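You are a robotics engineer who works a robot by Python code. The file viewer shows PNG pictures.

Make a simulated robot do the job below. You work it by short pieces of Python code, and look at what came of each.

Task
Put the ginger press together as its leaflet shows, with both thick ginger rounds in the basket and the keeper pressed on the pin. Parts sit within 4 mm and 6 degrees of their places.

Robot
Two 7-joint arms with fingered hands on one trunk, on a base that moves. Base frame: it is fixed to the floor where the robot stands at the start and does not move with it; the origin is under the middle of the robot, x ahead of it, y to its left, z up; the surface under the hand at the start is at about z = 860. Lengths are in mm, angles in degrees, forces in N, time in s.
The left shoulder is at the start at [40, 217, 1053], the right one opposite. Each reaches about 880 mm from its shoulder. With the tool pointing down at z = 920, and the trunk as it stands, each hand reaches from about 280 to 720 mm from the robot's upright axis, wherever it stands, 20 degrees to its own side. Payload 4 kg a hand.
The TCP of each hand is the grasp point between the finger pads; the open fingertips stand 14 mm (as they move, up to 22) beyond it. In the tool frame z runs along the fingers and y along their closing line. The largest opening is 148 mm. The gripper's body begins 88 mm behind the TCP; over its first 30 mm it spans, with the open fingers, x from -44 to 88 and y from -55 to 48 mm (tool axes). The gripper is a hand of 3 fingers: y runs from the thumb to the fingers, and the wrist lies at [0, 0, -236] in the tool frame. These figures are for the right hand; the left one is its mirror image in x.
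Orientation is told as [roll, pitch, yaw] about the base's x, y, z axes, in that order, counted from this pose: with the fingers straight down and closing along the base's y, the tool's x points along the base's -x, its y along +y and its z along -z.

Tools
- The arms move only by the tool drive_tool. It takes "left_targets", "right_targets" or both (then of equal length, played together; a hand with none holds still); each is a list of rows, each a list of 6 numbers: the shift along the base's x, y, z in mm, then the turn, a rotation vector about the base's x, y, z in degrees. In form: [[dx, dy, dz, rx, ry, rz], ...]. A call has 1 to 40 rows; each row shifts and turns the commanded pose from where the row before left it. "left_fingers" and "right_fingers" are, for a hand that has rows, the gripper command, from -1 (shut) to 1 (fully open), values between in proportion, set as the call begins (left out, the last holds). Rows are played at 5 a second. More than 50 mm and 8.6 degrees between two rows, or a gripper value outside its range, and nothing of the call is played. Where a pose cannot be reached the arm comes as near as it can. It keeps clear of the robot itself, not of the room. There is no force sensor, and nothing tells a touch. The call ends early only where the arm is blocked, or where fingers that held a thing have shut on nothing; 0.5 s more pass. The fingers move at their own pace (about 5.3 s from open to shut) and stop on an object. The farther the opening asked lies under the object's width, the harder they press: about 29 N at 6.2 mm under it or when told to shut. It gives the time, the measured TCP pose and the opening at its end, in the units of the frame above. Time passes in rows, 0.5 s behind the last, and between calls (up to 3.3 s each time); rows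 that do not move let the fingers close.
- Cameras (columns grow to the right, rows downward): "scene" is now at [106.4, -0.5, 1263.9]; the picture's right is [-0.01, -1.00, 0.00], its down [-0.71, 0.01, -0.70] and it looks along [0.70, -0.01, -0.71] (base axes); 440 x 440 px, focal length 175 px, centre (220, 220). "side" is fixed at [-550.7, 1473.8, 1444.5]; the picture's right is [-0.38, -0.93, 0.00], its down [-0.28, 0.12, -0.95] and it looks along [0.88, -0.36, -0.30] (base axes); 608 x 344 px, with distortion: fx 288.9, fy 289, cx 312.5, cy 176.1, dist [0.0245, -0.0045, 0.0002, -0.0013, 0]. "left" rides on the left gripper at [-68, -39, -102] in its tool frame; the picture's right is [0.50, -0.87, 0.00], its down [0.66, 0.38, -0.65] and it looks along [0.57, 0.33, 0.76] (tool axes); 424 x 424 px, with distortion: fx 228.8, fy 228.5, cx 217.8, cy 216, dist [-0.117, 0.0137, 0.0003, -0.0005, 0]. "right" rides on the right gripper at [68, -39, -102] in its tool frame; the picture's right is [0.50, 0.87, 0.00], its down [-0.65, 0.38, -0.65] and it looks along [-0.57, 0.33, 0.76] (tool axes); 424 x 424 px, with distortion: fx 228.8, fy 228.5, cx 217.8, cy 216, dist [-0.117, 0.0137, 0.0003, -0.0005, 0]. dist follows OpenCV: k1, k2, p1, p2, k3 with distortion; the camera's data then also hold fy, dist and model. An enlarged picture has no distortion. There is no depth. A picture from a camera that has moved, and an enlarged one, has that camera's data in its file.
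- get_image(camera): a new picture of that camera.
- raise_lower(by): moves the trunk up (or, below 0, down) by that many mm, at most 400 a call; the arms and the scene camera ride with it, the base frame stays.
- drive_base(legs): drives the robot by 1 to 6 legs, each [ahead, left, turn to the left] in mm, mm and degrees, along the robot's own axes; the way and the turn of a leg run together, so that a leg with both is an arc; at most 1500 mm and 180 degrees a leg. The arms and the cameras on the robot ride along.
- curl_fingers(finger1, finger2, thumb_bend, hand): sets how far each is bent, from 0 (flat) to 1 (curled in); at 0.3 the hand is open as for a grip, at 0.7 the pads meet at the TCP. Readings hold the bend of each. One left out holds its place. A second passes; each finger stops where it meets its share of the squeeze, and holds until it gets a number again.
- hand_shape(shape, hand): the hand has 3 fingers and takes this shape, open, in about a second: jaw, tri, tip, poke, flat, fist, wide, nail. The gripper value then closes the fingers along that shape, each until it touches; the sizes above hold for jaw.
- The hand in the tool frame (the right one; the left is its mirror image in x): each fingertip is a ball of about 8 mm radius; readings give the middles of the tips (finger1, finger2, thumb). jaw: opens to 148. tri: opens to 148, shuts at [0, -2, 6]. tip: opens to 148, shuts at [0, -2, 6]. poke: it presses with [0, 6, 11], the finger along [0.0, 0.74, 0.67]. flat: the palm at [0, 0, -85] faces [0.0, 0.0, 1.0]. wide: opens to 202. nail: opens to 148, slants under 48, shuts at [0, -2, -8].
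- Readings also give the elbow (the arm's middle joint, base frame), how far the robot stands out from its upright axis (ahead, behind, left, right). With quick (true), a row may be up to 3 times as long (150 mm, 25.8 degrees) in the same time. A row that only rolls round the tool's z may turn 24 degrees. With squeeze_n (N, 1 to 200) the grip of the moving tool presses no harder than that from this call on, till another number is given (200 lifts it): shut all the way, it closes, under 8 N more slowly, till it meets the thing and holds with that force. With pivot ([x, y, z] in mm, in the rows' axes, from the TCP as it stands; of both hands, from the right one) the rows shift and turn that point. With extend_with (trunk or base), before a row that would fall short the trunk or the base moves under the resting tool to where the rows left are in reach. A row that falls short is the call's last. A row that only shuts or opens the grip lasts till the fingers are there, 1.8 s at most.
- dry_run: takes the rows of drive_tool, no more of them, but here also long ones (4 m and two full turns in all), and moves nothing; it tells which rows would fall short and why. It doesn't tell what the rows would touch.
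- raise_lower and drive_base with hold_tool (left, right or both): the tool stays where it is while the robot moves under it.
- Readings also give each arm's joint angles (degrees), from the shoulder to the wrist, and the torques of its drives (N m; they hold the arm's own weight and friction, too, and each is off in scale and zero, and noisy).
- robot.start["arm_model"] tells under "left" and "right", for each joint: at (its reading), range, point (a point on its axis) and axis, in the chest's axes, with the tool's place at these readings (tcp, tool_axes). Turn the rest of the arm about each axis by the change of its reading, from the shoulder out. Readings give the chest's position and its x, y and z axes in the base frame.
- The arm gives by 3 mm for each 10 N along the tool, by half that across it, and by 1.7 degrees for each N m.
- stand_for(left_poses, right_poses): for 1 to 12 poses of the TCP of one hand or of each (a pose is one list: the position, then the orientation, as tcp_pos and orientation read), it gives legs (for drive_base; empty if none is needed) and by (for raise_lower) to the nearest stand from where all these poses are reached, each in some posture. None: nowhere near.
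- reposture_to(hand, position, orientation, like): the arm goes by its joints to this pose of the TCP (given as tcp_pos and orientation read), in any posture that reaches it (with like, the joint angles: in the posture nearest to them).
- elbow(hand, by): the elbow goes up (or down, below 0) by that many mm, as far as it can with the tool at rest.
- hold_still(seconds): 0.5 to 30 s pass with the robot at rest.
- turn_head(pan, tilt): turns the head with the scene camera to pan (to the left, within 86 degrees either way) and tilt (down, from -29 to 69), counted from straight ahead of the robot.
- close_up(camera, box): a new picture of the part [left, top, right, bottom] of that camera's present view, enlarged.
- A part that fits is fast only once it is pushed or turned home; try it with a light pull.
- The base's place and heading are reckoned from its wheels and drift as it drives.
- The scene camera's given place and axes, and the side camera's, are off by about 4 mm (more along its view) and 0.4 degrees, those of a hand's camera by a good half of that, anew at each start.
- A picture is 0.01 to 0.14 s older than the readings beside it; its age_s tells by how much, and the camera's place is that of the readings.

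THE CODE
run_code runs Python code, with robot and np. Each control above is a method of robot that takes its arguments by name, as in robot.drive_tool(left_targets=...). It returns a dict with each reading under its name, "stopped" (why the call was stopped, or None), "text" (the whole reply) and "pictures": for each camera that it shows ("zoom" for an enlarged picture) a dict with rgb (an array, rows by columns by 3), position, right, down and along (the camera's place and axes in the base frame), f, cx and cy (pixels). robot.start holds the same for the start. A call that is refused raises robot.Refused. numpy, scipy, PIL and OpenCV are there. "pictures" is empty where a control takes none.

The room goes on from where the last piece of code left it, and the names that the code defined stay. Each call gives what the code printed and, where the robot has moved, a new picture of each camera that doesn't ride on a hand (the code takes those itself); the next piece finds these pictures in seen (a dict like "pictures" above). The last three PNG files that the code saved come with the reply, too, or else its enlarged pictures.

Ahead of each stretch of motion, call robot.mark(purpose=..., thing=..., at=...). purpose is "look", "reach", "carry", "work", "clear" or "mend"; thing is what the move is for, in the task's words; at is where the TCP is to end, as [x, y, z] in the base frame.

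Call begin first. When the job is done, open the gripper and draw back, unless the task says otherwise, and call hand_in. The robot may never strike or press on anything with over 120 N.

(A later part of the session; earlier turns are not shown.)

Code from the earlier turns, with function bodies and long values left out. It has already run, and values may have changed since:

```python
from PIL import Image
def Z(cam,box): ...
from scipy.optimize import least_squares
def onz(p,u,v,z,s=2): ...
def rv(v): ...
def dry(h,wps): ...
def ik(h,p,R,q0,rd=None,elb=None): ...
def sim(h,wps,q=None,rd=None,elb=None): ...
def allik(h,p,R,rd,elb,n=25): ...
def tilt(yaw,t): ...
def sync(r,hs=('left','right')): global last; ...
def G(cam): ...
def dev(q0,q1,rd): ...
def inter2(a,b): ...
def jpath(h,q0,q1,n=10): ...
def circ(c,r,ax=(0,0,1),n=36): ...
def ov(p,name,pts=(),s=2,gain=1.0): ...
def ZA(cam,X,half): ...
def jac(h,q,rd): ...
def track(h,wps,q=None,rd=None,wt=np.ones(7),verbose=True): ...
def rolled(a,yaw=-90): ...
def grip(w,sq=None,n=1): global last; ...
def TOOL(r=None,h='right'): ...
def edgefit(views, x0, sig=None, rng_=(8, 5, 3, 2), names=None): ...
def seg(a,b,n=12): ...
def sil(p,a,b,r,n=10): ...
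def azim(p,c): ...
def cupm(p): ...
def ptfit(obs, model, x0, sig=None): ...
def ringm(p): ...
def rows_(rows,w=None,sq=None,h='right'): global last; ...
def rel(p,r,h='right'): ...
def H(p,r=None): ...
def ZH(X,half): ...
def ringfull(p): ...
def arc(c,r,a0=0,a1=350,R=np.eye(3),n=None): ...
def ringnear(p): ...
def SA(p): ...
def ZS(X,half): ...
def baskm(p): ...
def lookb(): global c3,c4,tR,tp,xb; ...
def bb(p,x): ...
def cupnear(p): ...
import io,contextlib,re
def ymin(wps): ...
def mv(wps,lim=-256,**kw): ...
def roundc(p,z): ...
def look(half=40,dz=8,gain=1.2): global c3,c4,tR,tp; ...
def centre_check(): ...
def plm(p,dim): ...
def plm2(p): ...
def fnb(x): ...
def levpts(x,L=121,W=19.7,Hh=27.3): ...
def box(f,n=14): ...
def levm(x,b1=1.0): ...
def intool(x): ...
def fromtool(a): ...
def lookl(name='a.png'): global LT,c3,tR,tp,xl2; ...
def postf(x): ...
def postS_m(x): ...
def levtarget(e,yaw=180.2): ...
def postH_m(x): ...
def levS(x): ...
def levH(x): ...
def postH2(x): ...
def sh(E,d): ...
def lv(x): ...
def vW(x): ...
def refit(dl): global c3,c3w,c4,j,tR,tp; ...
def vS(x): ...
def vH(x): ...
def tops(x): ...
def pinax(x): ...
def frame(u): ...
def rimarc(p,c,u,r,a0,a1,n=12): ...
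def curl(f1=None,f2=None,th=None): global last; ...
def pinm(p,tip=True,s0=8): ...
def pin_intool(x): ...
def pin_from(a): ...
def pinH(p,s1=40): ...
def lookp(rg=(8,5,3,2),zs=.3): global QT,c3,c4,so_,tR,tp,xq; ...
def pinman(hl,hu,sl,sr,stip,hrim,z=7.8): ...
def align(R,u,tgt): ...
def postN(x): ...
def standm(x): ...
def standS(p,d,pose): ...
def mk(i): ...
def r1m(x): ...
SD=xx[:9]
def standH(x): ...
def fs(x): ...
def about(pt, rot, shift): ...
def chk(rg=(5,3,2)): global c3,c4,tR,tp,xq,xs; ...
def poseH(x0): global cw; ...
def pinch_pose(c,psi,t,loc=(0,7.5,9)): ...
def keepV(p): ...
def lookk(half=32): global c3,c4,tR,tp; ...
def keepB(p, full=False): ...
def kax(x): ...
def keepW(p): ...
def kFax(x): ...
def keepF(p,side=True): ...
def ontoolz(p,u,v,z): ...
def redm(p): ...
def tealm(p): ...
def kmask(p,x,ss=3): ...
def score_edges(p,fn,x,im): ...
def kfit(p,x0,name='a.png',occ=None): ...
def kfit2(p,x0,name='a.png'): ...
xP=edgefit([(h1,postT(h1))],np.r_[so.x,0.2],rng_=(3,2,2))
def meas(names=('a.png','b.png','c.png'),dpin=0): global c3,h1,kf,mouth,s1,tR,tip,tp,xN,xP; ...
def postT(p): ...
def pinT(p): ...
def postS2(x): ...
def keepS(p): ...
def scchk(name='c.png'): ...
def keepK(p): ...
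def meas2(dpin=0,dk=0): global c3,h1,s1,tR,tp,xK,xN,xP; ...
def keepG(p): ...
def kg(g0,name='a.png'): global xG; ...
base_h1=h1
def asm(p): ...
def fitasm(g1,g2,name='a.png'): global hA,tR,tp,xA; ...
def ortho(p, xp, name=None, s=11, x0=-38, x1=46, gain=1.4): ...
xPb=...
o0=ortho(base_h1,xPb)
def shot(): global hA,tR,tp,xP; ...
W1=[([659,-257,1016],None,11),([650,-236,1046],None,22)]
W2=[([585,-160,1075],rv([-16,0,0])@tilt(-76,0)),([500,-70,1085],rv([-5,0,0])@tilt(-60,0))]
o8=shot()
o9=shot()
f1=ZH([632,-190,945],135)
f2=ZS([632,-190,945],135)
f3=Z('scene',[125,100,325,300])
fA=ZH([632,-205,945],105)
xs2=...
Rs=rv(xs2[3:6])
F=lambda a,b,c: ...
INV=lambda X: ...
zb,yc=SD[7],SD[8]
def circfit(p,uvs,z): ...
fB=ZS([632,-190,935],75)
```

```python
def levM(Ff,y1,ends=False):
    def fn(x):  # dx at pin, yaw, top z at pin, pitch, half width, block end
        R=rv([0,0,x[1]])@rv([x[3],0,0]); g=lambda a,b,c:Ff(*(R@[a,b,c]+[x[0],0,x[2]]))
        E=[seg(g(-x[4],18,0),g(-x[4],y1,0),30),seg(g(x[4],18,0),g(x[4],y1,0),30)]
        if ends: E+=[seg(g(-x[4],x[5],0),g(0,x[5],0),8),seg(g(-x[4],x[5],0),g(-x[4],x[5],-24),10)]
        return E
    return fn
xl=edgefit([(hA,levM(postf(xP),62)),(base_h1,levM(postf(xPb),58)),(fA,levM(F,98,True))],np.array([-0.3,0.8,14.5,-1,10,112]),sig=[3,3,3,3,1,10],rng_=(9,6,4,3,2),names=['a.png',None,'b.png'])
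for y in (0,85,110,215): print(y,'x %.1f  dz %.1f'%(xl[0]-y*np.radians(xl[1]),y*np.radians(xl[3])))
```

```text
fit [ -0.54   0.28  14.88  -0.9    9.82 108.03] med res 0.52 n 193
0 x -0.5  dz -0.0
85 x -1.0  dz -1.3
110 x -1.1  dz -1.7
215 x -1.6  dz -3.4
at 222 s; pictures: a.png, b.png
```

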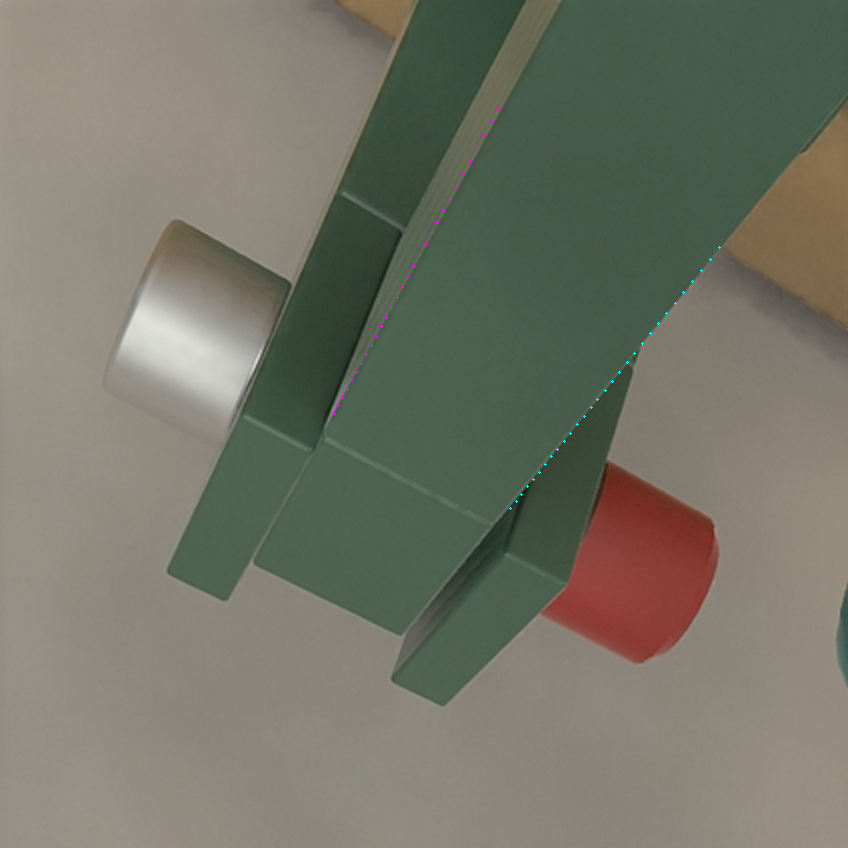

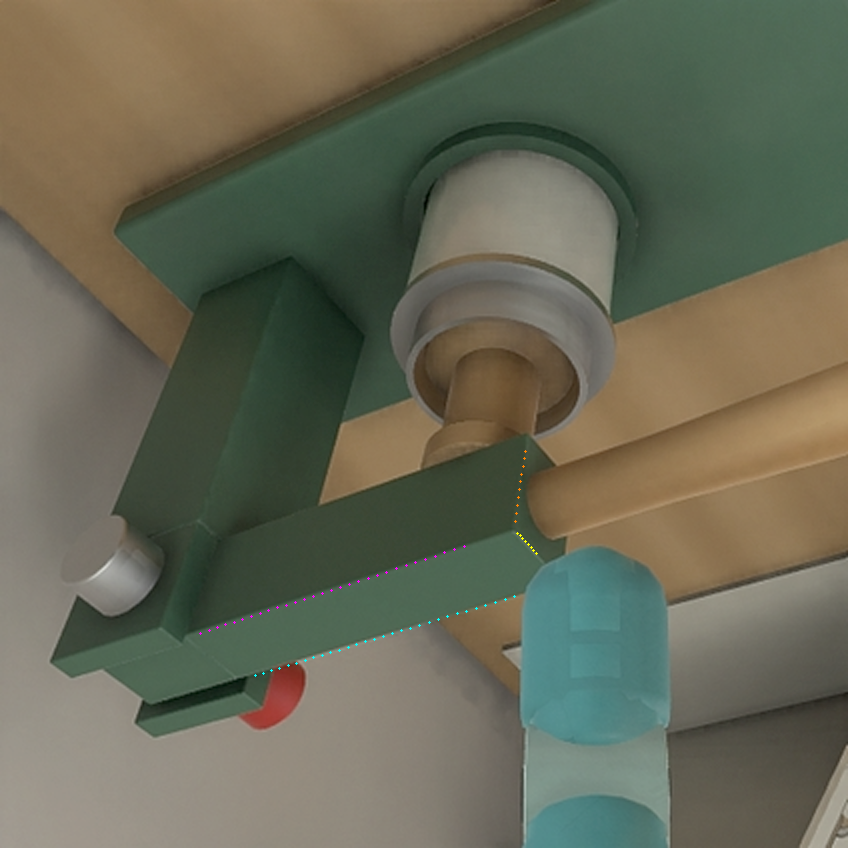

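Request:
hand_in()

```text
Handed in.
```

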